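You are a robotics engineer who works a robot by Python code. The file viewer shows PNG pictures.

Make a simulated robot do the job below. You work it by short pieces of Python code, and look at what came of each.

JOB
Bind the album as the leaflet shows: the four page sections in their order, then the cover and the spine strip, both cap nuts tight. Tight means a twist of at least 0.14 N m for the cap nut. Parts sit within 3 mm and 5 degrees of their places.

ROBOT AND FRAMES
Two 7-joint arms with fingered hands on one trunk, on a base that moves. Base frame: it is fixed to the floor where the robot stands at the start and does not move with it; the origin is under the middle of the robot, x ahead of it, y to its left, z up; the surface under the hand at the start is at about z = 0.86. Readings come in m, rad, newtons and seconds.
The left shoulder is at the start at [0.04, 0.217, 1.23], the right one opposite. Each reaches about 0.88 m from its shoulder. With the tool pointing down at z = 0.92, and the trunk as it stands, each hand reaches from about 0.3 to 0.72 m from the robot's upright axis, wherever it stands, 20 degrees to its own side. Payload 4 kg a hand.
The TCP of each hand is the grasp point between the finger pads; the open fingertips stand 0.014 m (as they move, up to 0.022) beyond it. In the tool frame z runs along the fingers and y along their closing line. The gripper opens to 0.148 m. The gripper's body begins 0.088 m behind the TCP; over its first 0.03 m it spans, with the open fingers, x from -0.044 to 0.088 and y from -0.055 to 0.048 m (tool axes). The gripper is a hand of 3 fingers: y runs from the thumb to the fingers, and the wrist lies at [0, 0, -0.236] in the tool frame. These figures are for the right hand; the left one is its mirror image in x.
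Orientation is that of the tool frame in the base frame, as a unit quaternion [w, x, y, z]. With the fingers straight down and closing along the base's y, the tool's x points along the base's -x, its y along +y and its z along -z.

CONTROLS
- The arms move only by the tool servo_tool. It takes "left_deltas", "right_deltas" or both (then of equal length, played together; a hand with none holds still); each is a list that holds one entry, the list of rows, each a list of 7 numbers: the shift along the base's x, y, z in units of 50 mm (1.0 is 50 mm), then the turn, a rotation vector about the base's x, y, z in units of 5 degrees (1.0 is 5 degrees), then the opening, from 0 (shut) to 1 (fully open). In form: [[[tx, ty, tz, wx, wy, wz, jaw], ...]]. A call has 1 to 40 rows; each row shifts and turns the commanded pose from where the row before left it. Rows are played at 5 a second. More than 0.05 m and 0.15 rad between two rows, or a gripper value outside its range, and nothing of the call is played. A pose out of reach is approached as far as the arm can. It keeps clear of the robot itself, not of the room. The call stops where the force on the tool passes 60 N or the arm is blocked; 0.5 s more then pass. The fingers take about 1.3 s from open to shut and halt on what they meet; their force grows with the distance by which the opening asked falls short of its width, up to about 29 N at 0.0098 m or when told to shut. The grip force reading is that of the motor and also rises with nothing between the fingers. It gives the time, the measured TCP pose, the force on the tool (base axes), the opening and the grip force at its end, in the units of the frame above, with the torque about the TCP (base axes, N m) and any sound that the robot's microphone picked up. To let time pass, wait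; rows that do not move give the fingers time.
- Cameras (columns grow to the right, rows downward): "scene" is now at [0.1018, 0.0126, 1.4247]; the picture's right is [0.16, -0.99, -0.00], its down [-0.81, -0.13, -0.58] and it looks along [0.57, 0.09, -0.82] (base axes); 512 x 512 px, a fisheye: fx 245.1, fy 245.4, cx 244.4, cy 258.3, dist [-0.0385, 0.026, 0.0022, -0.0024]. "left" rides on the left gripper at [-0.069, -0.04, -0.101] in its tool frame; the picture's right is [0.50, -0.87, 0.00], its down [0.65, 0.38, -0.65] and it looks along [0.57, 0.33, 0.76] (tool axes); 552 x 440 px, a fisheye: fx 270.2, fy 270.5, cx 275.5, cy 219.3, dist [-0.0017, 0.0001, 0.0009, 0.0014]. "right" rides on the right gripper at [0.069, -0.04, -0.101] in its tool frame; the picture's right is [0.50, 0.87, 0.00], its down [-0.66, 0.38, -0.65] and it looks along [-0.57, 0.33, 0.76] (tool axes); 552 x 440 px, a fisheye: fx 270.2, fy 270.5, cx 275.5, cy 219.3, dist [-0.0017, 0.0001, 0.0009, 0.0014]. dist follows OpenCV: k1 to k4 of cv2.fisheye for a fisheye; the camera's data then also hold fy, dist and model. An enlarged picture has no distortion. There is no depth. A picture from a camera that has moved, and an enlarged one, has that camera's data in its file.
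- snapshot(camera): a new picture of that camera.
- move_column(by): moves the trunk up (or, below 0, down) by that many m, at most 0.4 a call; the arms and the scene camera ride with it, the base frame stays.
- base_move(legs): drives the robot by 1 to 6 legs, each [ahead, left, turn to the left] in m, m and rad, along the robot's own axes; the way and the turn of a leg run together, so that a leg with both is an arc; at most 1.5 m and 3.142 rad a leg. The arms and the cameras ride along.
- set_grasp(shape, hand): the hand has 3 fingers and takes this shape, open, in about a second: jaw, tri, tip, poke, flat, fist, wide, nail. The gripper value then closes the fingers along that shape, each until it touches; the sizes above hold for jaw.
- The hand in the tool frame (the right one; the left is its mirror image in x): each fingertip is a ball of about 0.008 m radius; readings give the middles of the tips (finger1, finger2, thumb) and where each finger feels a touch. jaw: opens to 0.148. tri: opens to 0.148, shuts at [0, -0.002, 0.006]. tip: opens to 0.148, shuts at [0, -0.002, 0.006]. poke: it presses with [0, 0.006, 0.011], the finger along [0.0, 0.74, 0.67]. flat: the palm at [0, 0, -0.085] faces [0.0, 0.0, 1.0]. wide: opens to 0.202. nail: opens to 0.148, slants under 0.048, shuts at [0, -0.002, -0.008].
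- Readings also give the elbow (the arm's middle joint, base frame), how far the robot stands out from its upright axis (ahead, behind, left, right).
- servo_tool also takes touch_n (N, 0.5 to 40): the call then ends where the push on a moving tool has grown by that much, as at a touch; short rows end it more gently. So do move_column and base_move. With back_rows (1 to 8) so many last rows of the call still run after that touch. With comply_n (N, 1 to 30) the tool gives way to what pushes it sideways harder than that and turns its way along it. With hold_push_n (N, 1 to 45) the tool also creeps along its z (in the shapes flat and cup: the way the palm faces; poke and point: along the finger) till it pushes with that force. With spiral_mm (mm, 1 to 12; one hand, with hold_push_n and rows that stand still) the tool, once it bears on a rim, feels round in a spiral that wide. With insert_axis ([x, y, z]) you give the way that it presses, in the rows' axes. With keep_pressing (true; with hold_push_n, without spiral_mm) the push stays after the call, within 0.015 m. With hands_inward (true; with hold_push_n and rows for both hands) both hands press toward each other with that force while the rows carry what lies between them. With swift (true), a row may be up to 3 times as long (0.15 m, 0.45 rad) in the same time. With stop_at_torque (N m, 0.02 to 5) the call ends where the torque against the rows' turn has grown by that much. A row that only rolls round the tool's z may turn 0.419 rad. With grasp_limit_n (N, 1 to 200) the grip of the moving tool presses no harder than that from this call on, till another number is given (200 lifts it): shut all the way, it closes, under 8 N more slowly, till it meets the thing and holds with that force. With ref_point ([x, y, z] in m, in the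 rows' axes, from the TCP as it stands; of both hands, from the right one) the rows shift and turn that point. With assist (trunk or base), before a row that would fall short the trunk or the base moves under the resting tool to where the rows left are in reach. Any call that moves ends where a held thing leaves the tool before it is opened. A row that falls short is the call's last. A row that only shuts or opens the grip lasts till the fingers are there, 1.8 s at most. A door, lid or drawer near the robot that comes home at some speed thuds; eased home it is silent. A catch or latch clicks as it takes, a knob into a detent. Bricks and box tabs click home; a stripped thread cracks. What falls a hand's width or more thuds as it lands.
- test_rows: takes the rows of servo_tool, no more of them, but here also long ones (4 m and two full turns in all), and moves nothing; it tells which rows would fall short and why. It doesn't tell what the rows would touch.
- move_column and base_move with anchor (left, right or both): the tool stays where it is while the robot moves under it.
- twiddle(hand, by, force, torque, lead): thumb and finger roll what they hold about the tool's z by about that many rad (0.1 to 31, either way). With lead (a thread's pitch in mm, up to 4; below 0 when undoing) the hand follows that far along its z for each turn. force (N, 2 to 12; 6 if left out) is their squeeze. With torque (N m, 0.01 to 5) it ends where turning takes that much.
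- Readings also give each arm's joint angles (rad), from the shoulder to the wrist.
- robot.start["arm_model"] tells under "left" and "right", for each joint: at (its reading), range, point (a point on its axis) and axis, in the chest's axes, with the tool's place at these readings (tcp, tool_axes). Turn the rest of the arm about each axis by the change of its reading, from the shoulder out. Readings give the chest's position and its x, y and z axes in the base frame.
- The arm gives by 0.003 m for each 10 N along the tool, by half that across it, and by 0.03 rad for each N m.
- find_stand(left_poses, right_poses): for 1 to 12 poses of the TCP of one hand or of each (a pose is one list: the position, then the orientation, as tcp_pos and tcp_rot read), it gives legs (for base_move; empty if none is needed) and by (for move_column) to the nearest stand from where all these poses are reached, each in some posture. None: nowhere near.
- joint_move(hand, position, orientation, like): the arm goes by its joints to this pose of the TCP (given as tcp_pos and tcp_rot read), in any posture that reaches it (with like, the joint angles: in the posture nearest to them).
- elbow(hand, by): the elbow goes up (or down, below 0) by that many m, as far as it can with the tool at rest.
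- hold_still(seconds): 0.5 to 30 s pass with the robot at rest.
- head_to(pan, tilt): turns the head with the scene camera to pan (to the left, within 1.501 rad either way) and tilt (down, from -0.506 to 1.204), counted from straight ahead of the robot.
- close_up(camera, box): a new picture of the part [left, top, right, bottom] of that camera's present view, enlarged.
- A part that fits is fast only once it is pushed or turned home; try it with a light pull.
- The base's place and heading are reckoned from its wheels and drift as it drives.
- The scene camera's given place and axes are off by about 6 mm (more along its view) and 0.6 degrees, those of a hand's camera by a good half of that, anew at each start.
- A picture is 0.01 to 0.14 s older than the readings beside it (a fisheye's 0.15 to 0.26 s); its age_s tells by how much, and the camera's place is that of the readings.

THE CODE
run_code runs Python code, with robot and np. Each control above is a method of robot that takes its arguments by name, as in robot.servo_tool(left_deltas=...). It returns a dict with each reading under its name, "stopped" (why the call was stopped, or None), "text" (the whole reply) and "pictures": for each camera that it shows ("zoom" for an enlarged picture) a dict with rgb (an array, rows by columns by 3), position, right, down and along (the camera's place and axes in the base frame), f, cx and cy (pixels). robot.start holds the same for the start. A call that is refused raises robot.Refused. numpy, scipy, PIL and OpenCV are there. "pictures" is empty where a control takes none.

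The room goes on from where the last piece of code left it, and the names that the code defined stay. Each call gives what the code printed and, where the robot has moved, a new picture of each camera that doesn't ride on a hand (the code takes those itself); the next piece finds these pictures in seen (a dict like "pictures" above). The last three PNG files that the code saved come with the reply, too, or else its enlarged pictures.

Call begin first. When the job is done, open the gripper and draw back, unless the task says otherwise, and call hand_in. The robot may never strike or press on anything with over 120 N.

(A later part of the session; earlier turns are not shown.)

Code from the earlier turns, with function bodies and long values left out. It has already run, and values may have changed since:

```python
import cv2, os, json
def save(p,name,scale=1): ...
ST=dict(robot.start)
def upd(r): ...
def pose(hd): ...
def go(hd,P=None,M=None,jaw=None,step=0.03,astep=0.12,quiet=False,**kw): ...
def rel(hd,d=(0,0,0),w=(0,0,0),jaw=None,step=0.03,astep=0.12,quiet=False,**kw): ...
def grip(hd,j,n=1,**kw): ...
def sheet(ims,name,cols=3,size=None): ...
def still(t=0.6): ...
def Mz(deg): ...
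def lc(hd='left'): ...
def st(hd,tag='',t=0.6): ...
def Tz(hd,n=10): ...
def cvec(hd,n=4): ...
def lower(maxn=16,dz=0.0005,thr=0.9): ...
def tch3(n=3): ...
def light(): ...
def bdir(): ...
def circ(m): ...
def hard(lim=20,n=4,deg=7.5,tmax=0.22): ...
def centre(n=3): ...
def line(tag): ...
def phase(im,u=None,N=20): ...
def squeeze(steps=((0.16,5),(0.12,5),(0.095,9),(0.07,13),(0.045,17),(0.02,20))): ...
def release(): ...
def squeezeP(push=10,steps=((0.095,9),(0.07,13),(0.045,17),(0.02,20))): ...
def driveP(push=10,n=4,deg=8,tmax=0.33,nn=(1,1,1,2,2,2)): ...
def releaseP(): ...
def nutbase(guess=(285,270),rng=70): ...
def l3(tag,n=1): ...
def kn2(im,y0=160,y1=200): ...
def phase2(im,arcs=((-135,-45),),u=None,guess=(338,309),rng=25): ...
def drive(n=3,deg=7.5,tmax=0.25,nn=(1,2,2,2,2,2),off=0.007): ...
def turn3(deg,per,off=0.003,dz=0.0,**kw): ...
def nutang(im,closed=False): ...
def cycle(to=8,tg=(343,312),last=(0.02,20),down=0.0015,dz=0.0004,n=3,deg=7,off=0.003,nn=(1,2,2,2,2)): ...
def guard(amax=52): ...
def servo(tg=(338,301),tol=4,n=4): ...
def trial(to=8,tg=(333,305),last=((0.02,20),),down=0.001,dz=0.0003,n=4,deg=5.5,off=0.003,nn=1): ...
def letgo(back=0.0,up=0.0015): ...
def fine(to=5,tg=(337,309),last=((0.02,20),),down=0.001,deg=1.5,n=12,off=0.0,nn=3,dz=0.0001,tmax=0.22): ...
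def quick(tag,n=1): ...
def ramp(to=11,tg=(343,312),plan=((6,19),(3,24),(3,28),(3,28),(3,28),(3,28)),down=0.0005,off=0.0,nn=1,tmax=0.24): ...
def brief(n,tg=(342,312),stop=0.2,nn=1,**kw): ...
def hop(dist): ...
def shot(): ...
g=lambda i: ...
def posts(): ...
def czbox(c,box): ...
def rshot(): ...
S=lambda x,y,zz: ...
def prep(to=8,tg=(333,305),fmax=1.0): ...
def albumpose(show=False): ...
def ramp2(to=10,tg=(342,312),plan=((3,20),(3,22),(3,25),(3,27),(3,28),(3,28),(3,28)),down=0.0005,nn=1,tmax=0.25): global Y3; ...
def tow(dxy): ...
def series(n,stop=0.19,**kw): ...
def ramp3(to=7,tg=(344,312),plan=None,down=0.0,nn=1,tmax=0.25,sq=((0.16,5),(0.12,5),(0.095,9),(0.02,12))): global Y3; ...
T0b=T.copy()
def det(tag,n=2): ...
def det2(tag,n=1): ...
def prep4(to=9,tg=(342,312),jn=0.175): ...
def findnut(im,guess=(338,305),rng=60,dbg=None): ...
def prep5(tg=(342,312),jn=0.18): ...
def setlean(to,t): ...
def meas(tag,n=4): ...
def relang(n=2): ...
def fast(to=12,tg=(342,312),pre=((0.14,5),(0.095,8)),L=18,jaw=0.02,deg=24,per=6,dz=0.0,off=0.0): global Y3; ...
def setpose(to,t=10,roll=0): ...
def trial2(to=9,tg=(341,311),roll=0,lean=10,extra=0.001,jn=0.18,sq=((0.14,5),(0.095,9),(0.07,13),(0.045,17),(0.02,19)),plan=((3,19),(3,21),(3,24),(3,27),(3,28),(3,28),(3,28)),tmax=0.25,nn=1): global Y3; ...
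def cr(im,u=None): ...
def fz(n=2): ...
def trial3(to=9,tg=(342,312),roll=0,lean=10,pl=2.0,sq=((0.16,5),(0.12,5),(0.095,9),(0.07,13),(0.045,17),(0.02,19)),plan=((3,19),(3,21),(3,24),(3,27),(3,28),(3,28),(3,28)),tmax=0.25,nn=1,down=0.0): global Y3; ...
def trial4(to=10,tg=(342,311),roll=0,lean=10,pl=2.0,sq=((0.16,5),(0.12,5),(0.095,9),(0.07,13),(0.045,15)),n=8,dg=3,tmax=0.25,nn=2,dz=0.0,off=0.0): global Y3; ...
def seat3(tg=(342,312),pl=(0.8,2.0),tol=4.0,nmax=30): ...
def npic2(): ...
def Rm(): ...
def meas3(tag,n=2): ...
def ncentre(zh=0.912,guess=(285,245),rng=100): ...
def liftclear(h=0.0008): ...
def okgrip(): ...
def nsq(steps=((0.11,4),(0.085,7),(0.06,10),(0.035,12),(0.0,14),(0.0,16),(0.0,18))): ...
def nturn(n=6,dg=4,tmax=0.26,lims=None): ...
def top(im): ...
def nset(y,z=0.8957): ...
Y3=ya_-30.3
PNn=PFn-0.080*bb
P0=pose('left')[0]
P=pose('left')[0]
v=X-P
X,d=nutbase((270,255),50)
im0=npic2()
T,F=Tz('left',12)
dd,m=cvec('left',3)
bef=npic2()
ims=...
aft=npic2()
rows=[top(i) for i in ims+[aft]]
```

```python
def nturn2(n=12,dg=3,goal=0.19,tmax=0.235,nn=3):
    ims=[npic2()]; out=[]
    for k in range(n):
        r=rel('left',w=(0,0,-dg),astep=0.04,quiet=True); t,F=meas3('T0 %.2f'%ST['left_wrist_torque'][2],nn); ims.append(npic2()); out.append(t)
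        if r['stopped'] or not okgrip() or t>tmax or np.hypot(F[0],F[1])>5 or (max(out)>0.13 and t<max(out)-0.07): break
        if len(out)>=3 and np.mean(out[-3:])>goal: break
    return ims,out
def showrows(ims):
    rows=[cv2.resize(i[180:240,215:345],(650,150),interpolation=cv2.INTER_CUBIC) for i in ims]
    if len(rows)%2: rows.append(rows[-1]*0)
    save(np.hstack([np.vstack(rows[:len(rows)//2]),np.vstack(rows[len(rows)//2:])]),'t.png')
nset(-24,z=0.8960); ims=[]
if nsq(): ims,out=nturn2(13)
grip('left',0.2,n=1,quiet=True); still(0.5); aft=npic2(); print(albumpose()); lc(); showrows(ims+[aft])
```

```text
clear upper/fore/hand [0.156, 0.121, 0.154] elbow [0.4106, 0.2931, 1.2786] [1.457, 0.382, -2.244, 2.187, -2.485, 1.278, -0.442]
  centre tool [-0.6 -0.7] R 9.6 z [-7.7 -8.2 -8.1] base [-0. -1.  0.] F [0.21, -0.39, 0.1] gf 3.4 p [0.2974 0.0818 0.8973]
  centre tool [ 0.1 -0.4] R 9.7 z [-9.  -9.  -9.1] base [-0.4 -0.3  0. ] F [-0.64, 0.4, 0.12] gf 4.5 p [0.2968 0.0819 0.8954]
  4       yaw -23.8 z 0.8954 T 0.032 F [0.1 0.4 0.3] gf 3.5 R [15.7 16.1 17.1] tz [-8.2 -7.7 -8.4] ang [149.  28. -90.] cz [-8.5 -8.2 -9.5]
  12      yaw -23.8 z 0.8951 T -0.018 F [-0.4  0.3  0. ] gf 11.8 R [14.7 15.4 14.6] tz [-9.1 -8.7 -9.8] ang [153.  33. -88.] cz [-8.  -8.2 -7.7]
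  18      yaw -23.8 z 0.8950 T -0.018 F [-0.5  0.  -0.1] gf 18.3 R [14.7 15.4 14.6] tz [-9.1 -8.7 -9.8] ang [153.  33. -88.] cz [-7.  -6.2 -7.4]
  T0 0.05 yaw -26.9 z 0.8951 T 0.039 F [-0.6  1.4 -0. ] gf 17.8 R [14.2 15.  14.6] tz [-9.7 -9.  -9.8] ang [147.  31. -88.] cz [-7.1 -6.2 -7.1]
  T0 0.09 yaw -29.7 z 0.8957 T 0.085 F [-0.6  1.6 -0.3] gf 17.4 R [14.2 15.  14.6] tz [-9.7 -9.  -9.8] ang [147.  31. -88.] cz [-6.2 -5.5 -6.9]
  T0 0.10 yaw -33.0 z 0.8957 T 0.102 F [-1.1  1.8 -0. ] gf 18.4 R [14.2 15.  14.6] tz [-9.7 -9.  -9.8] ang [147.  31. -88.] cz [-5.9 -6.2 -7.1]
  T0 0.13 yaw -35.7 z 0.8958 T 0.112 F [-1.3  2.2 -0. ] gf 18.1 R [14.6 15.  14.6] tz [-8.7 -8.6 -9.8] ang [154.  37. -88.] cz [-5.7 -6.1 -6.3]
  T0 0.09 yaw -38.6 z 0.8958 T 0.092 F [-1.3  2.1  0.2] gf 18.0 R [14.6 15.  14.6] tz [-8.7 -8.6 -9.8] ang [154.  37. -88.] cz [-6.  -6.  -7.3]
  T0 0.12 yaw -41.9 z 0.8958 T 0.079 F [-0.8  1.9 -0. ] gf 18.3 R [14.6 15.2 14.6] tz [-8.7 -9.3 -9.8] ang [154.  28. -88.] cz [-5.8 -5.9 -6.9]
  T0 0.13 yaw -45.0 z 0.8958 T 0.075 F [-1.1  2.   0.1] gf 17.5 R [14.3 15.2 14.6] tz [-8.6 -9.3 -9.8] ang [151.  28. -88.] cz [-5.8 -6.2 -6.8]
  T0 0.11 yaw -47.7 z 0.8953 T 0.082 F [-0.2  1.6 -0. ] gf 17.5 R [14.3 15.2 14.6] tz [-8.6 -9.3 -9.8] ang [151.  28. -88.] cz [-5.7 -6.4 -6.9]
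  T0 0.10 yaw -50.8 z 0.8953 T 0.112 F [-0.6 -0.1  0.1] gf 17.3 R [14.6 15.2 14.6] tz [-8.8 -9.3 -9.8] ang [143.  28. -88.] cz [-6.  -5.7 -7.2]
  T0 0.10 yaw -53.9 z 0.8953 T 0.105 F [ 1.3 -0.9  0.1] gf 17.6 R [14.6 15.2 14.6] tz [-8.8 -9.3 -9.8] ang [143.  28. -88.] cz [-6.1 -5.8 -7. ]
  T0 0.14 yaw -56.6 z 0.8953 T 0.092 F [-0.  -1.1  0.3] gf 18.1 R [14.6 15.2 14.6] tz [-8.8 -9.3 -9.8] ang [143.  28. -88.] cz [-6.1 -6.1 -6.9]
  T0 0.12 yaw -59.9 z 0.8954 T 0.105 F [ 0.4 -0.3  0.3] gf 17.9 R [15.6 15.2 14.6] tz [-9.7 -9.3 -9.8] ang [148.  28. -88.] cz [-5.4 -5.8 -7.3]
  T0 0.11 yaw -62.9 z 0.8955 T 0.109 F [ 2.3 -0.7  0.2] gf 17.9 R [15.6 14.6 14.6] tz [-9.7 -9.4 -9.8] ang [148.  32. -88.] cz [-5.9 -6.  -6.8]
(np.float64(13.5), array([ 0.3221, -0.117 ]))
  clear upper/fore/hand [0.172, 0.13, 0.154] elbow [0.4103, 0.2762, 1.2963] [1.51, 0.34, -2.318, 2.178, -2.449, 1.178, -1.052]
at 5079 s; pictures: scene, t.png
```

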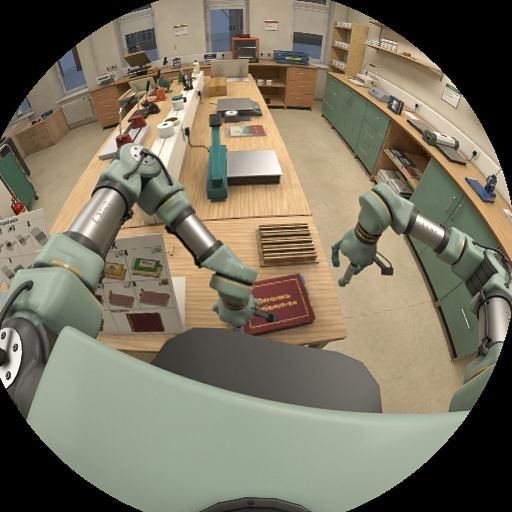

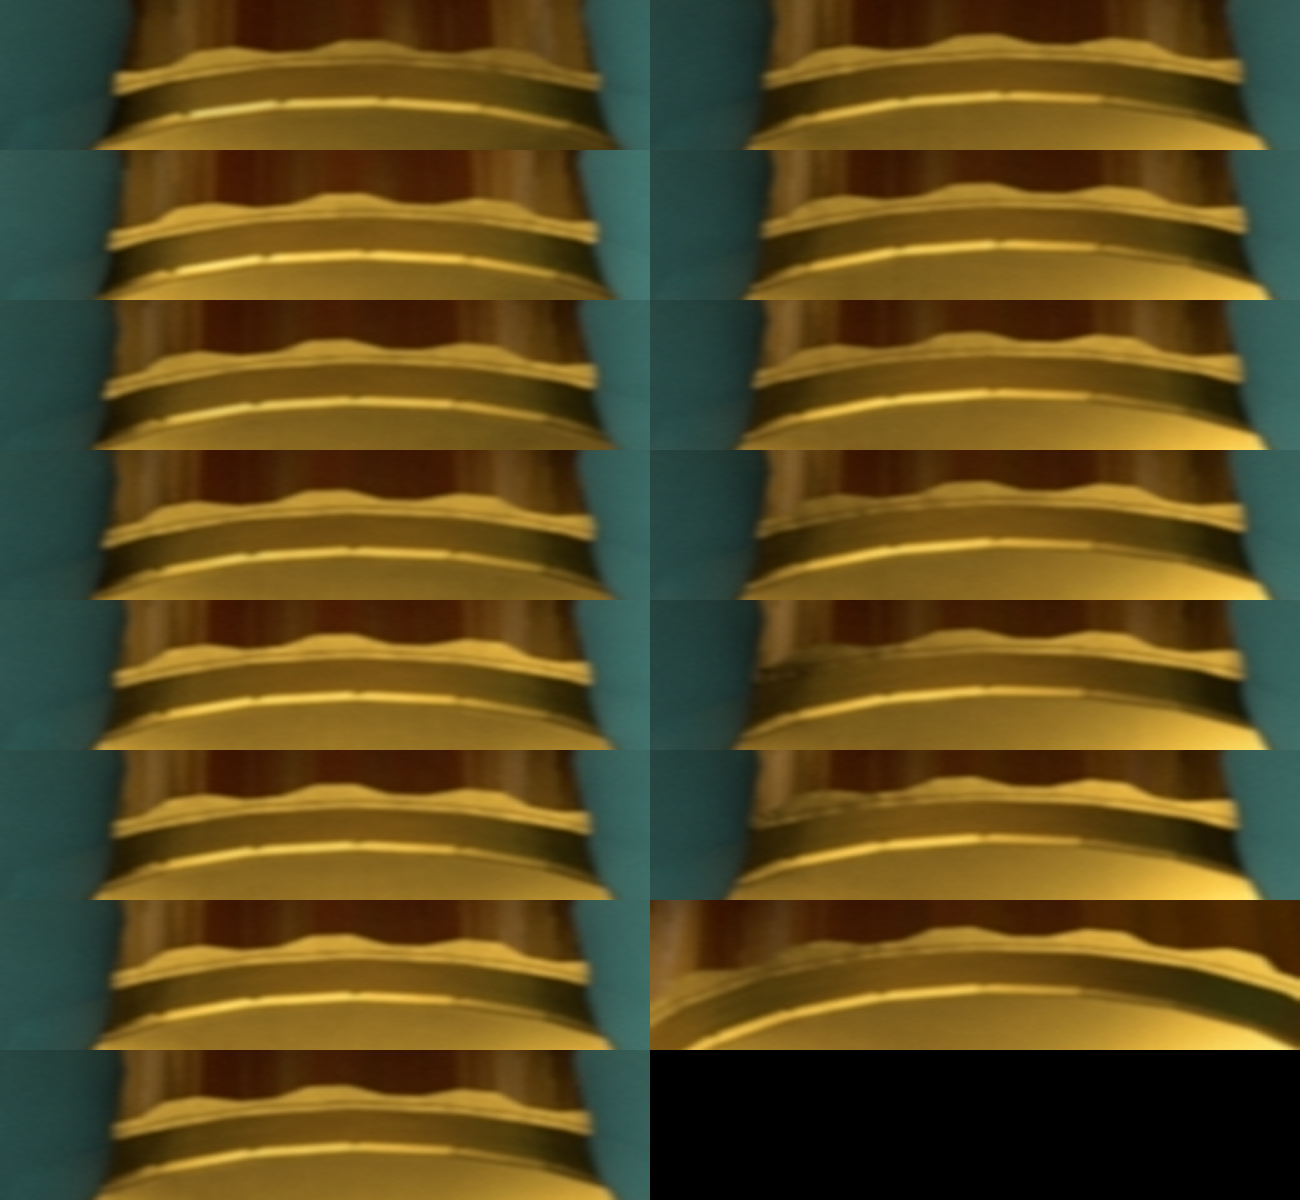

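```python
_upd=upd; SOUNDS=[]
def upd(r):
    for l in r['text'].split('\n'):
        if 'sound' in l.lower() or 'heard' in l.lower() or 'crack' in l.lower(): SOUNDS.append(l); print('!!',l)
    return _upd(r)
nset(1,z=0.8957); ims=[]
if nsq(): ims,out=nturn2(13,dg=5,nn=2)
grip('left',0.2,n=1,quiet=True); still(0.5); aft=npic2(); print(albumpose()); lc(); showrows(ims+[aft])
```

```text
  clear upper/fore/hand [0.113, 0.096, 0.154] elbow [0.3954, 0.3221, 1.2346] [1.309, 0.466, -2.047, 2.178, -2.562, 1.487, -0.209]
  centre tool [0.2 0.1] R 9.3 z [-9.1 -9.1 -8.9] base [-0.2  0.2  0. ] F [-0.16, -0.54, 0.24] gf 4.4 p [0.2972 0.0828 0.8951]
  4       yaw 0.7 z 0.8952 T 0.007 F [0.5 0.1 0. ] gf 3.4 R [15.4 16.2 17.3] tz [-9.1 -8.8 -9. ] ang [150.  31. -91.] cz [-9.  -9.2 -8.8]
  12      yaw 0.7 z 0.8949 T 0.002 F [0.6 0.6 0.2] gf 12.5 R [14.8 15.  15.2] tz [ -9.5 -10.1  -9. ] ang [153.  27. -90.] cz [-8.2 -8.5 -9. ]
  18      yaw 0.7 z 0.8948 T 0.002 F [0.  0.3 0.2] gf 18.2 R [14.8 15.  15.2] tz [ -9.5 -10.1  -9. ] ang [153.  27. -90.] cz [-7.  -7.1 -8. ]
  T0 0.07 yaw -3.8 z 0.8950 T 0.072 F [-0.3  1.   0.1] gf 18.3 R [14.5 15.  15.2] tz [ -9.2 -10.1  -9. ] ang [147.  27. -90.] cz [-6.2 -6.2 -7. ]
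  T0 0.13 yaw -8.8 z 0.8951 T 0.117 F [-0.5  1.5 -0.3] gf 18.1 R [14.2 15.5 15.2] tz [ -9.1 -10.3  -9. ] ang [147.  32. -90.] cz [-6.3 -6.1 -7.4]
  T0 0.13 yaw -13.7 z 0.8951 T 0.117 F [-1.5  1.4  0. ] gf 17.7 R [14.2 15.5 15.2] tz [ -9.1 -10.3  -9. ] ang [147.  32. -90.] cz [-6.2 -5.9 -6.8]
  T0 0.13 yaw -18.8 z 0.8955 T 0.132 F [-0.7  1.9  0.1] gf 18.2 R [15.9 14.5 15.2] tz [-9.3 -8.7 -9. ] ang [150.  33. -90.] cz [-6.1 -6.4 -6.7]
  T0 0.14 yaw -23.7 z 0.8955 T 0.132 F [-0.8  1.7  0.1] gf 18.4 R [15.9 14.5 15.2] tz [-9.3 -8.7 -9. ] ang [150.  33. -90.] cz [-5.8 -5.5 -7.3]
  T0 0.14 yaw -28.6 z 0.8955 T 0.132 F [-0.2  1.7  0.3] gf 17.9 R [15.9 14.5 15.2] tz [-9.3 -9.7 -9. ] ang [150.  33. -90.] cz [-6.  -6.2 -7. ]
  T0 0.17 yaw -33.6 z 0.8956 T 0.152 F [ 1.4  1.8 -0. ] gf 18.5 R [15.9 14.5 15.2] tz [-9.3 -9.4 -9. ] ang [150.  31. -90.] cz [-5.8 -5.  -6.7]
  T0 0.17 yaw -38.8 z 0.8955 T 0.172 F [-0.5  1.6  0.3] gf 18.1 R [14.5 14.5 15.2] tz [-8.7 -9.4 -9. ] ang [150.  31. -90.] cz [-5.8 -5.  -6.9]
  T0 0.18 yaw -43.8 z 0.8957 T 0.167 F [1.1 1.7 0.3] gf 18.4 R [15.1 14.7 15.2] tz [-10.1  -8.1  -9. ] ang [145.  26. -90.] cz [-5.9 -6.6 -6.8]
  T0 0.13 yaw -48.9 z 0.8963 T 0.097 F [-0.2  2.3 -0.1] gf 17.9 R [15.6 15.3 15.2] tz [-9.5 -9.1 -9. ] ang [158.  37. -90.] cz [-5. -5. -6.]
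(np.float64(13.25), array([ 0.3213, -0.1173]))
  clear upper/fore/hand [0.159, 0.122, 0.155] elbow [0.4107, 0.2889, 1.2829] [1.468, 0.37, -2.26, 2.18, -2.477, 1.25, -0.864]
at 5117 s; pictures: scene, t.png
```

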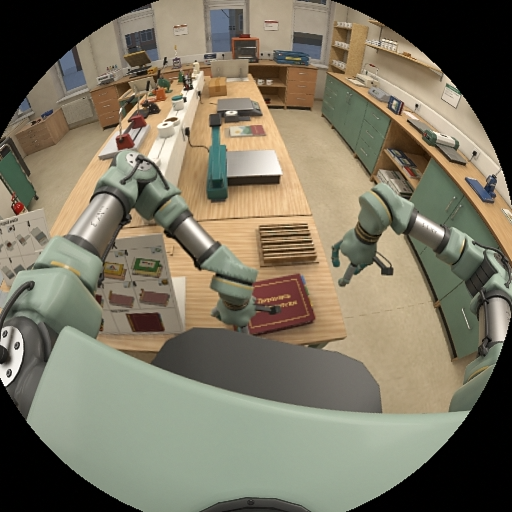

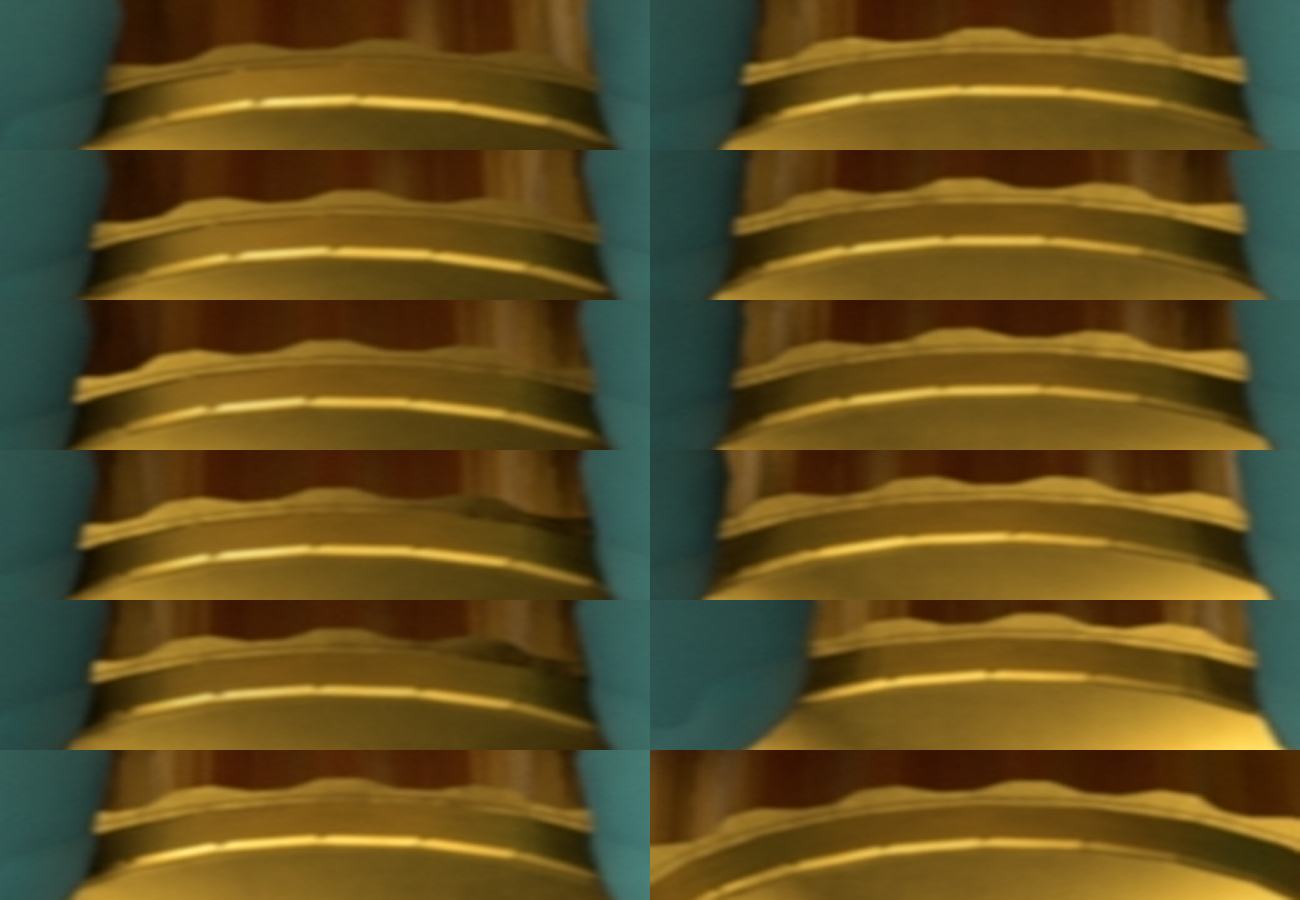

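```python
SQ=((0.11,4),(0.085,7),(0.06,10),(0.035,12),(0.0,14),(0.0,16),(0.0,18),(0.0,20),(0.0,22),(0.0,24))
nset(-8,z=0.8957); ims=[]
if nsq(SQ): ims,out=nturn2(13,dg=3,nn=3,goal=0.195)
grip('left',0.2,n=1,quiet=True); still(0.5); aft=npic2(); print(albumpose()); lc(); showrows(ims+[aft]); print(SOUNDS)
```

```text
clear upper/fore/hand [0.122, 0.1, 0.154] elbow [0.4007, 0.3163, 1.2429] [1.34, 0.449, -2.087, 2.175, -2.539, 1.443, -0.33]
  centre tool [-0.5 -0.6] R 9.6 z [-8.8 -8.6 -9. ] base [ 0.2 -0.7  0. ] F [1.11, -0.43, 0.1] gf 4.2 p [0.2969 0.0827 0.8943]
  centre tool [ 0.4 -0. ] R 10.1 z [-7.9 -7.7 -7.9] base [-0.4  0.2  0. ] F [0.39, 0.04, -0.02] gf 4.2 p [0.2969 0.0809 0.895 ]
  centre tool [-0.1 -0.5] R 9.7 z [-6.5 -7.  -7.1] base [-0.2 -0.5  0. ] F [-0.25, -0.6, 0.7] gf 3.3 p [0.296  0.0808 0.8969]
  4       yaw -8.2 z 0.8953 T -0.013 F [-0.1  1.1  0.3] gf 3.8 R [16.4 16.2 16. ] tz [-9.1 -9.3 -8.9] ang [150.  29. -90.] cz [-9.  -7.9 -8.8]
  12      yaw -8.2 z 0.8953 T 0.017 F [-0.1  1.2 -0.1] gf 8.6 R [15.7 14.9 15. ] tz [-9.5 -9.3 -9.5] ang [147.  30. -88.] cz [-7.2 -7.6 -8.8]
  24      yaw -8.2 z 0.8953 T 0.067 F [-0.3 -0.2  0.1] gf 24.2 R [15.7 14.9 15. ] tz [-9.5 -9.3 -9.5] ang [147.  30. -88.] cz [-4.2 -5.2 -5.2]
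  T0 0.12 yaw -10.8 z 0.8954 T 0.132 F [ 1.4 -0.2  0.4] gf 23.8 R [15.7 15.9 15. ] tz [-8.8 -9.2 -9.5] ang [149.  36. -88.] cz [-5.3 -5.1 -4.9]
  T0 0.15 yaw -13.8 z 0.8954 T 0.142 F [ 0.  -1.2  0.3] gf 24.3 R [14.1 14.8 15. ] tz [-8.6 -8.6 -9.5] ang [147.  27. -88.] cz [-4.9 -5.4 -5.2]
  T0 0.15 yaw -16.8 z 0.8955 T 0.182 F [ 0.2 -1.1  0.3] gf 23.3 R [14.8 15.6 15. ] tz [-9.4 -8.5 -9.5] ang [144.  32. -88.] cz [-4.6 -4.8 -5. ]
  T0 0.14 yaw -19.9 z 0.8956 T 0.142 F [-0.1  1.4  0.8] gf 24.2 R [16.4 15.6 15. ] tz [-9.3 -8.5 -9.5] ang [150.  32. -88.] cz [-5.1 -5.  -5.2]
  T0 0.09 yaw -22.6 z 0.8957 T 0.102 F [0.9 0.6 0.8] gf 24.2 R [16.4 14.4 15. ] tz [-9.3 -9.1 -9.5] ang [150.  32. -88.] cz [-5.  -4.6 -5.1]
(np.float64(13.25), array([ 0.3214, -0.1175]))
  clear upper/fore/hand [0.135, 0.107, 0.155] elbow [0.4013, 0.3059, 1.2604] [1.386, 0.424, -2.145, 2.178, -2.517, 1.381, -0.524]
[]
at 5156 s; pictures: scene, t.png
```

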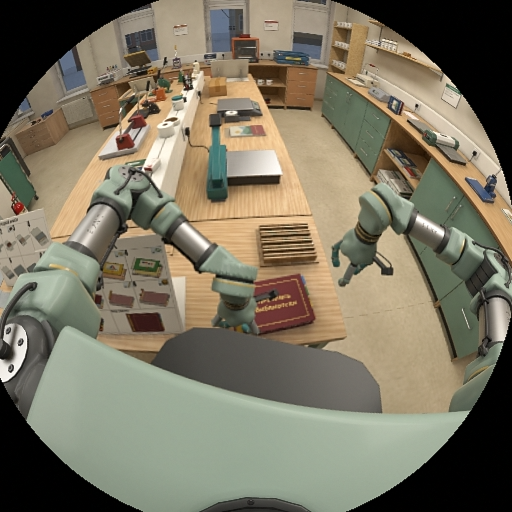

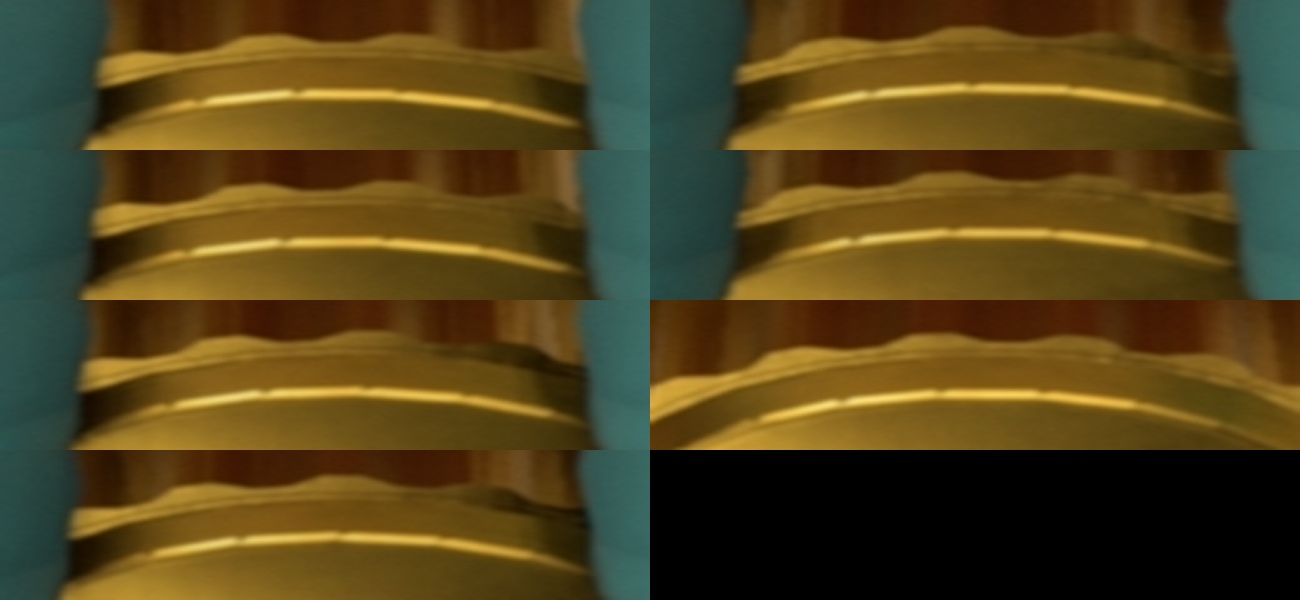

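```python
nset(-31,z=0.8957); ims=[]
if nsq(SQ): ims,out=nturn2(10,dg=3,nn=4,goal=0.195)
grip('left',0.2,n=1,quiet=True); still(0.5); aft=npic2(); print(albumpose()); lc(); showrows(ims+[aft]); print(SOUNDS)
```

```text
clear upper/fore/hand [0.142, 0.112, 0.155] elbow [0.408, 0.2983, 1.2646] [1.412, 0.408, -2.178, 2.18, -2.499, 1.344, -0.639]
  centre tool [-0.   0.4] R 9.5 z [-7.4 -7.2 -7.1] base [0.3 0.3 0. ] F [0.52, 0.3, -0.05] gf 3.7 p [0.2965 0.0814 0.8964]
  4       yaw -31.2 z 0.8963 T -0.013 F [ 0.6  0.3 -0.1] gf 4.3 R [16.8 16.4 15.6] tz [-8.8 -9.3 -9.2] ang [149.  28. -89.] cz [-8.2 -7.8 -8. ]
  12      yaw -31.2 z 0.8966 T 0.022 F [0.5 0.5 0.9] gf 12.2 R [14.8 14.9 15.6] tz [-9.5 -9.9 -9.6] ang [151.  28. -91.] cz [-5.4 -4.8 -5.8]
  24      yaw -31.2 z 0.8967 T 0.037 F [-0.4  0.2  1.4] gf 23.8 R [14.4 15.7 13.9] tz [ -9.1  -8.9 -10. ] ang [147.  31. -89.] cz [-3.9 -4.2 -4. ]
  T0 0.14 yaw -33.8 z 0.8970 T 0.137 F [-0.4 -0.3  2.8] gf 23.9 R [14.4 15.8 13.9] tz [ -9.1  -8.5 -10. ] ang [147.  30. -89.] cz [-3.8 -3.  -4.1]
  T0 0.17 yaw -36.9 z 0.8970 T 0.195 F [-0.3 -0.2  2.6] gf 23.9 R [15.6 15.1 13.9] tz [ -9.5  -9.1 -10. ] ang [144.  26. -89.] cz [-3.9 -2.9 -4. ]
  T0 0.24 yaw -39.6 z 0.8971 T 0.265 F [-0.5 -0.1  3.6] gf 24.0 R [15.6 15.2 13.9] tz [ -9.5  -8.4 -10. ] ang [144.  33. -89.] cz [-3.2 -3.2 -4.1]
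(np.float64(13.0), array([ 0.3205, -0.1173]))
  clear upper/fore/hand [0.149, 0.116, 0.154] elbow [0.4082, 0.2949, 1.2739] [1.436, 0.394, -2.215, 2.18, -2.485, 1.3, -0.759]
[]
at 5181 s; pictures: scene, t.png
```

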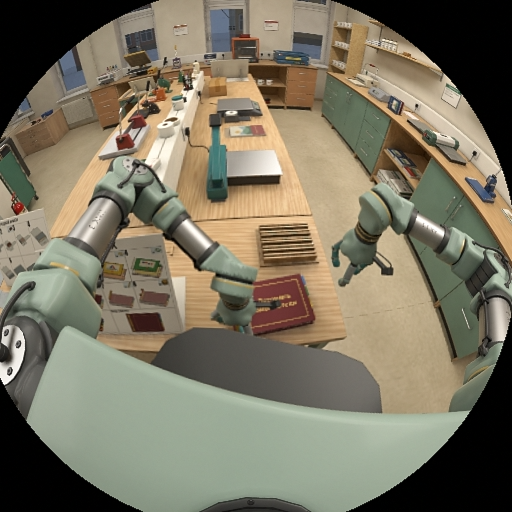

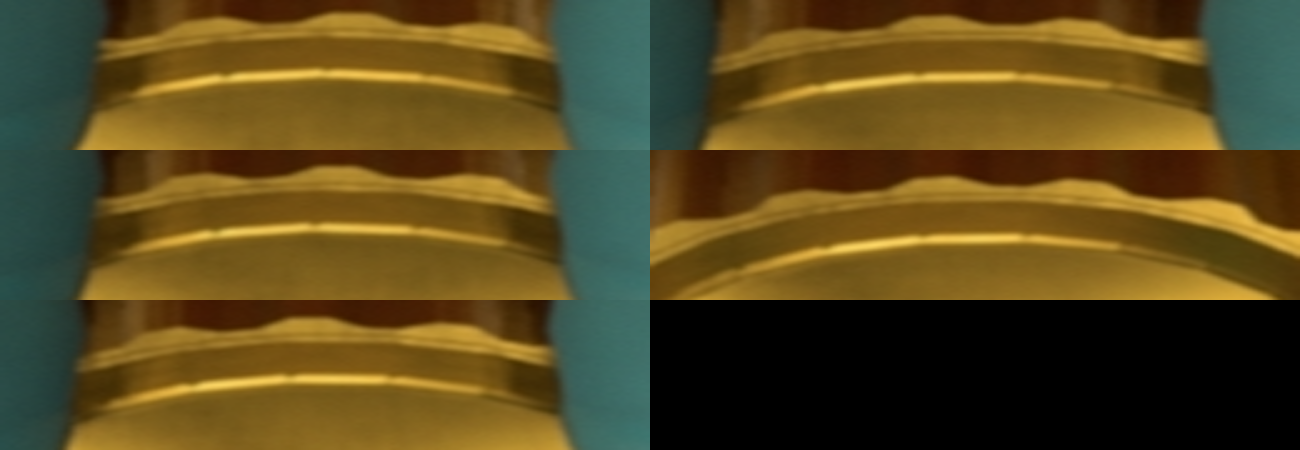

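```python
ya_,c=albumpose(); Y3=ya_-30.3; bb=np.array([np.cos(np.radians(ya_)),np.sin(np.radians(ya_)),0])
PNn=pose('left')[0].copy(); PFn=PNn+0.0835*bb; print(PNn,PFn)
rel('left',(0,0,0.028),step=0.007,quiet=True,jaw=0.22)
go('left',np.r_[PFn[:2],0.924],Mz(Y3-13),step=0.01,astep=0.08,touch_n=3,quiet=True); c=lc()
if c[1]<0.11: upd(robot.elbow(hand='left',by=0.03)); c=lc()
rel('left',(0,0,0.912-pose('left')[0][2]),step=0.005,touch_n=2,quiet=True); still(0.5)
X,d=nutbase((275,250),70); P=pose('left')[0]; v=X-P; v[2]=0; assert np.linalg.norm(v)<0.008
rel('left',v*0.8,quiet=True); still(0.5); X,d=nutbase((270,255),50)
rel('left',(0,0,0.902-pose('left')[0][2]),step=0.003,touch_n=2,quiet=True,jaw=0.2); still(0.5); im0=npic2()
rel('left',(0,0,0.8962-pose('left')[0][2]),step=0.0015,touch_n=2,quiet=True); st('left'); lc()
sheet([d,im0,npic2()],'n.png',cols=3)
```

```text
[0.2968 0.0798 0.8958] [0.3782 0.0986 0.8958]
  clear upper/fore/hand [0.17, 0.111, 0.148] elbow [0.4029, 0.3431, 1.2924] [1.482, 0.536, -2.084, 2.028, -2.295, 1.323, -0.661]
nut px [317.5 283.5] base [0.3719 0.0999 0.906 ] rel tcp tool [ 7.1 -2.   4.9]
nut px [280. 250.] base [0.3725 0.1003 0.906 ] rel tcp tool [ 0.3 -1.5  7.4]
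 p [0.3726 0.1004 0.8961] yaw -30.5 F [0.06, 0.15, 0.12] Tz 0.01 w 0.0295 gf 0.0 touch None j7 -0.635 
  clear upper/fore/hand [0.149, 0.092, 0.146] elbow [0.398, 0.3403, 1.2719] [1.421, 0.525, -2.101, 1.998, -2.351, 1.295, -0.635]
at 5195 s; pictures: scene, n.png
```

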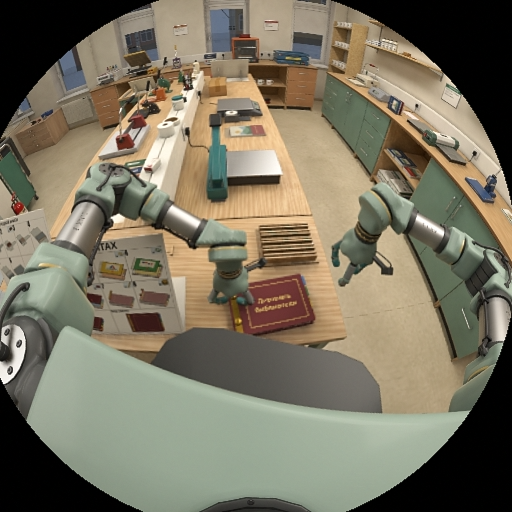

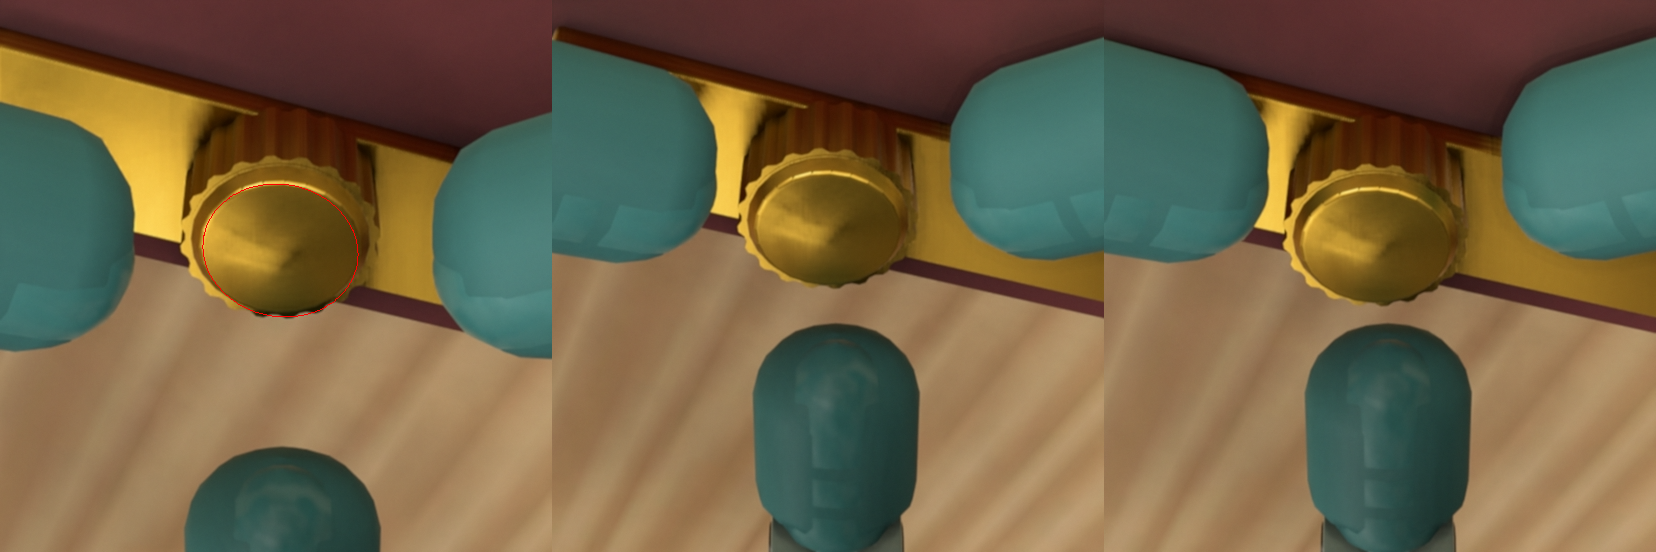

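```python
lower(14,dz=0.0005,thr=0.7); liftclear(0.0006); zt=pose('left')[0][2]; print(zt)
nset(-14,z=zt); ims=[]
if nsq(SQ[:-1]): ims,out=nturn2(12,dg=3,nn=4,goal=0.19,tmax=0.21)
grip('left',0.2,n=1,quiet=True); still(0.5); aft=npic2(); print(albumpose()); lc(); showrows(ims+[aft]); print(SOUNDS)
```

```text
touch after 5 [0.3724 0.1011 0.8953] [ 0.2 -0.2  0.8] [[-0.0087, 0.0052, -0.0031], [0.0074, 0.0058, -0.003], [0.0006, -0.0084, -0.0042]]
0.8955
  clear upper/fore/hand [0.15, 0.092, 0.145] elbow [0.398, 0.3411, 1.2735] [1.422, 0.527, -2.103, 1.998, -2.349, 1.293, -0.644]
  centre tool [-3.1  0.2] R 9.5 z [-7.7 -8.4 -7.9] base [ 2.7 -1.4  0. ] F [1.7, -1.37, 0.41] gf 4.0 p [0.3726 0.1003 0.897 ]
  centre tool [-0.6 -1.1] R 9.9 z [-9.1 -9.2 -9.1] base [-0.1 -1.2  0. ] F [0.21, -0.18, -0.2] gf 2.8 p [0.3756 0.1007 0.8959]
  centre tool [ 0.4 -0. ] R 9.4 z [-8.8 -8.8 -8.2] base [-0.4  0.2  0. ] F [-0.56, -0.24, -0.17] gf 3.6 p [0.3751 0.0977 0.8949]
  4       yaw -13.7 z 0.8949 T 0.007 F [-0.2 -0.   0.3] gf 3.5 R [15.8 15.9 16.3] tz [-8.7 -9.7 -9.1] ang [148.  30. -92.] cz [-9.8 -8.8 -8.7]
  12      yaw -13.7 z 0.8949 T 0.012 F [-0.5  0.2  0.1] gf 12.2 R [15.2 15.2 15.5] tz [ -8.1  -8.7 -10.1] ang [153.  33. -88.] cz [-8.1 -8.2 -8.1]
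  22      yaw -13.8 z 0.8949 T -0.043 F [-0.4 -0.5  0.1] gf 22.4 R [15.5 15.2 14.5] tz [-8.9 -8.7 -8.8] ang [150.  33. -92.] cz [-6.2 -6.4 -6. ]
  T0 0.05 yaw -16.9 z 0.8949 T 0.082 F [-0.2 -1.8  0.5] gf 22.2 R [14.5 14.7 14.5] tz [-8.8 -9.9 -8.8] ang [147.  27. -92.] cz [-5.4 -4.8 -5.7]
  T0 0.15 yaw -19.4 z 0.8949 T 0.142 F [ 1.5 -2.2  1.1] gf 21.8 R [14.5 14.7 14.5] tz [-8.8 -9.9 -8.8] ang [147.  27. -92.] cz [-5.1 -4.7 -6. ]
  T0 0.11 yaw -22.6 z 0.8950 T 0.147 F [-0.4 -1.2  0.7] gf 21.7 R [15.2 14.3 14.5] tz [-8.9 -9.3 -8.8] ang [148.  32. -92.] cz [-4.9 -5.  -6.2]
  T0 0.17 yaw -25.4 z 0.8949 T 0.167 F [-1.2  1.1  0.6] gf 21.7 R [14.8 14.3 14.5] tz [-9.8 -9.3 -8.8] ang [143.  32. -92.] cz [-4.8 -5.4 -6.1]
  T0 0.16 yaw -28.5 z 0.8949 T 0.154 F [1.5 1.2 1. ] gf 21.8 R [15.  14.3 14.1] tz [-8.8 -9.3 -8.9] ang [149.  32. -90.] cz [-4.8 -5.  -6.1]
  T0 0.17 yaw -31.7 z 0.8949 T 0.147 F [-0.3  1.5  0.8] gf 21.8 R [15.  14.3 15.3] tz [-8.8 -9.3 -8.4] ang [149.  32. -91.] cz [-5.  -5.  -5.9]
  T0 0.19 yaw -34.4 z 0.8949 T 0.167 F [-0.3  0.9  0.9] gf 21.5 R [15.  14.3 15.3] tz [-8.8 -9.3 -8.4] ang [149.  32. -91.] cz [-4.9 -4.9 -6.2]
  T0 0.18 yaw -37.5 z 0.8949 T 0.182 F [-0.5 -0.8  0.6] gf 21.8 R [15.  14.4 15.3] tz [-8.8 -8.6 -8.4] ang [149.  34. -91.] cz [-4.8 -5.5 -6.3]
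  T0 0.20 yaw -40.5 z 0.8949 T 0.177 F [-1.  -1.   0.6] gf 21.7 R [15.  14.4 15.3] tz [-8.8 -8.6 -8.4] ang [149.  34. -91.] cz [-5.  -6.  -6.2]
  T0 0.21 yaw -43.6 z 0.8949 T 0.177 F [-0.7 -1.6  0.6] gf 21.1 R [15.  14.4 15.3] tz [-8.8 -8.6 -8.4] ang [149.  34. -91.] cz [-5.3 -5.9 -5.8]
  T0 0.20 yaw -46.5 z 0.8949 T 0.192 F [ 1.7 -1.5  1. ] gf 22.1 R [15.  15.1 15.3] tz [-8.8 -8.8 -8.4] ang [149.  34. -91.] cz [-4.5 -5.8 -6. ]
  T0 0.18 yaw -49.3 z 0.8949 T 0.209 F [2.  0.6 0.9] gf 22.1 R [15.  15.1 14.7] tz [-8.8 -8.8 -8.7] ang [149.  34. -91.] cz [-5.2 -5.3 -6. ]
(np.float64(12.75), array([ 0.3195, -0.1167]))
  clear upper/fore/hand [0.173, 0.103, 0.147] elbow [0.4059, 0.3216, 1.2993] [1.504, 0.476, -2.227, 1.984, -2.269, 1.152, -1.19]
[]
at 5262 s; pictures: scene, t.png
```

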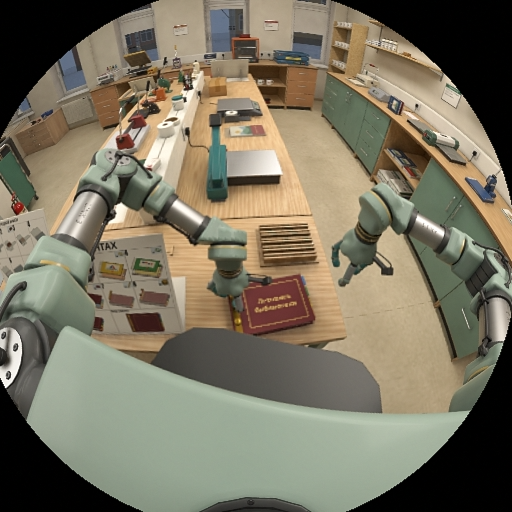

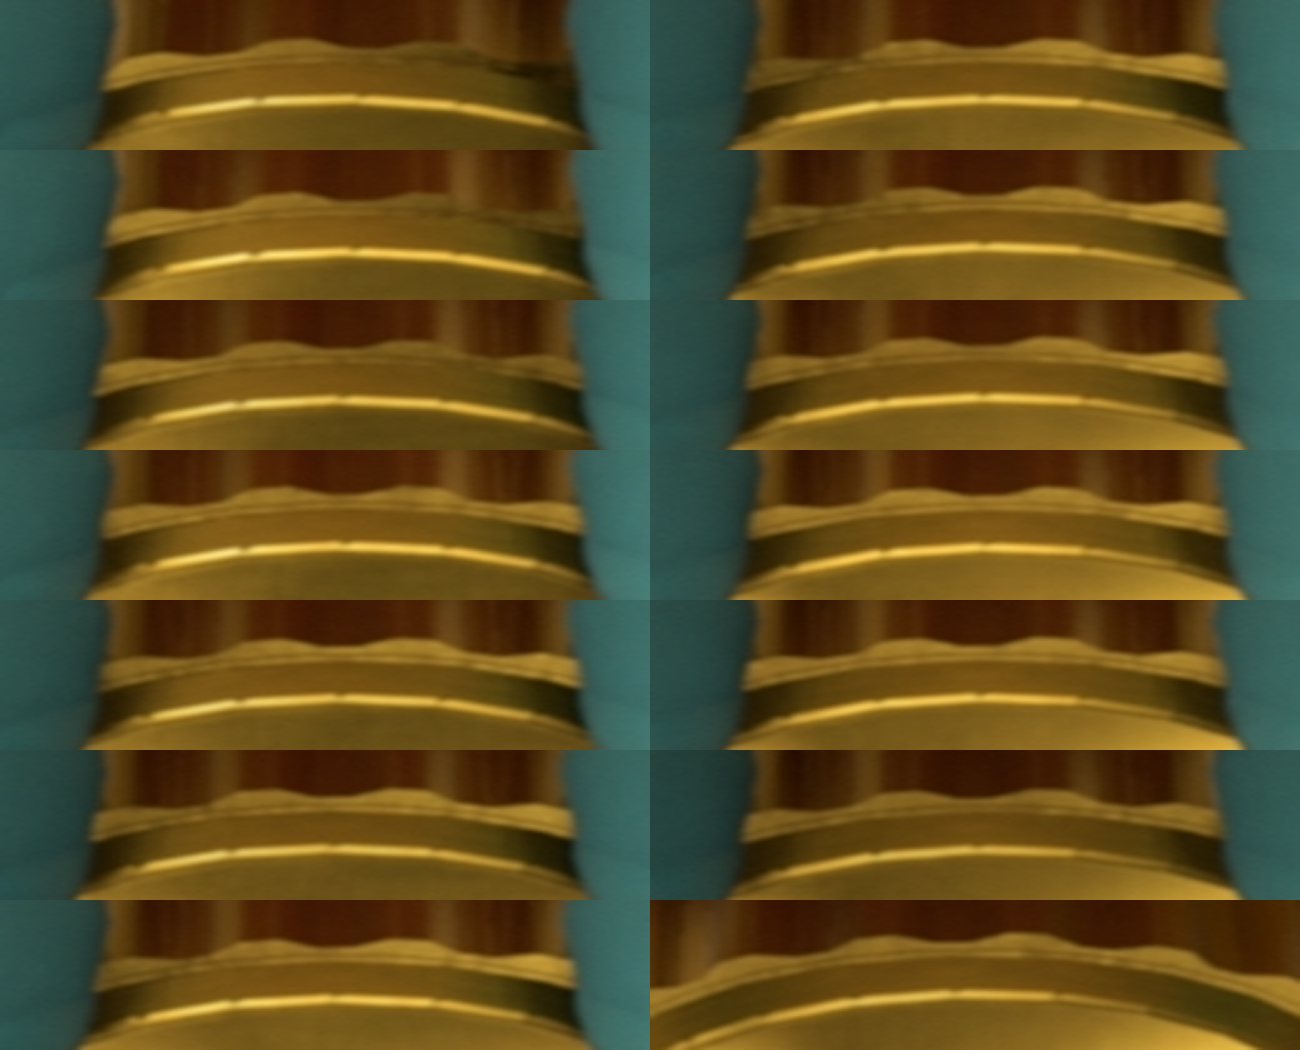

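```python
def nturn3(n=12,dg=3,tmax=0.205,nn=3):
    ims=[npic2()]; out=[]
    for k in range(n):
        d_=dg if (not out or out[-1]<0.16) else 2
        r=rel('left',w=(0,0,-d_),astep=0.04,quiet=True); t,F=meas3('T0 %.2f'%ST['left_wrist_torque'][2],nn); ims.append(npic2()); out.append(t)
        if r['stopped'] or not okgrip() or t>tmax or np.hypot(F[0],F[1])>5 or (max(out)>0.15 and t<max(out)-0.07): break
    return ims,out
nset(-43,z=0.8955); ims=[]
if nsq(SQ): ims,out=nturn3(10)
grip('left',0.2,n=1,quiet=True); still(0.5); aft=npic2(); print(albumpose()); lc(); showrows(ims+[aft]); print(SOUNDS)
```

```text
clear upper/fore/hand [0.168, 0.102, 0.149] elbow [0.4053, 0.3291, 1.2902] [1.489, 0.483, -2.201, 1.986, -2.286, 1.182, -1.087]
  centre tool [-0.4 -0.3] R 9.3 z [-8.9 -9.  -8.9] base [-0.1 -0.4  0. ] F [0.59, 0.21, 0.25] gf 4.0 p [0.375  0.0995 0.8952]
  4       yaw -43.0 z 0.8952 T -0.008 F [0.4 0.2 0.2] gf 4.2 R [16.8 16.4 16.1] tz [-8.2 -9.1 -8.7] ang [152.  30. -92.] cz [-9.  -8.6 -9. ]
  12      yaw -43.0 z 0.8951 T -0.013 F [0.1 0.5 0.2] gf 11.4 R [14.8 15.8 15.5] tz [-8.8 -8.7 -8.7] ang [153.  32. -89.] cz [-8.  -8.4 -7.6]
  24      yaw -43.1 z 0.8951 T -0.088 F [ 0.3 -0.1  0.2] gf 23.9 R [14.8 15.8 15.3] tz [-8.8 -8.7 -9.8] ang [153.  32. -89.] cz [-5.  -5.6 -6.2]
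  T0 0.04 yaw -45.9 z 0.8950 T 0.012 F [-0.3 -1.4  0.2] gf 23.5 R [15.2 15.3 15.3] tz [-9.4 -9.2 -9.8] ang [148.  28. -89.] cz [-4.9 -5.  -5.8]
  T0 0.11 yaw -48.9 z 0.8950 T 0.162 F [-0.6 -1.4  0.5] gf 24.0 R [14.8 15.3 15.3] tz [-9.  -9.2 -9.8] ang [146.  28. -89.] cz [-5.3 -5.2 -6.1]
  T0 0.19 yaw -50.5 z 0.8951 T 0.205 F [-1.1  0.5  0.7] gf 24.1 R [14.6 15.3 15.3] tz [-8.2 -9.2 -9.8] ang [145.  28. -89.] cz [-5.5 -4.5 -6. ]
(np.float64(12.75), array([ 0.3194, -0.1166]))
  clear upper/fore/hand [0.173, 0.104, 0.148] elbow [0.4089, 0.3255, 1.2956] [1.506, 0.475, -2.227, 1.983, -2.265, 1.147, -1.213]
[]
at 5285 s; pictures: scene, t.png
```

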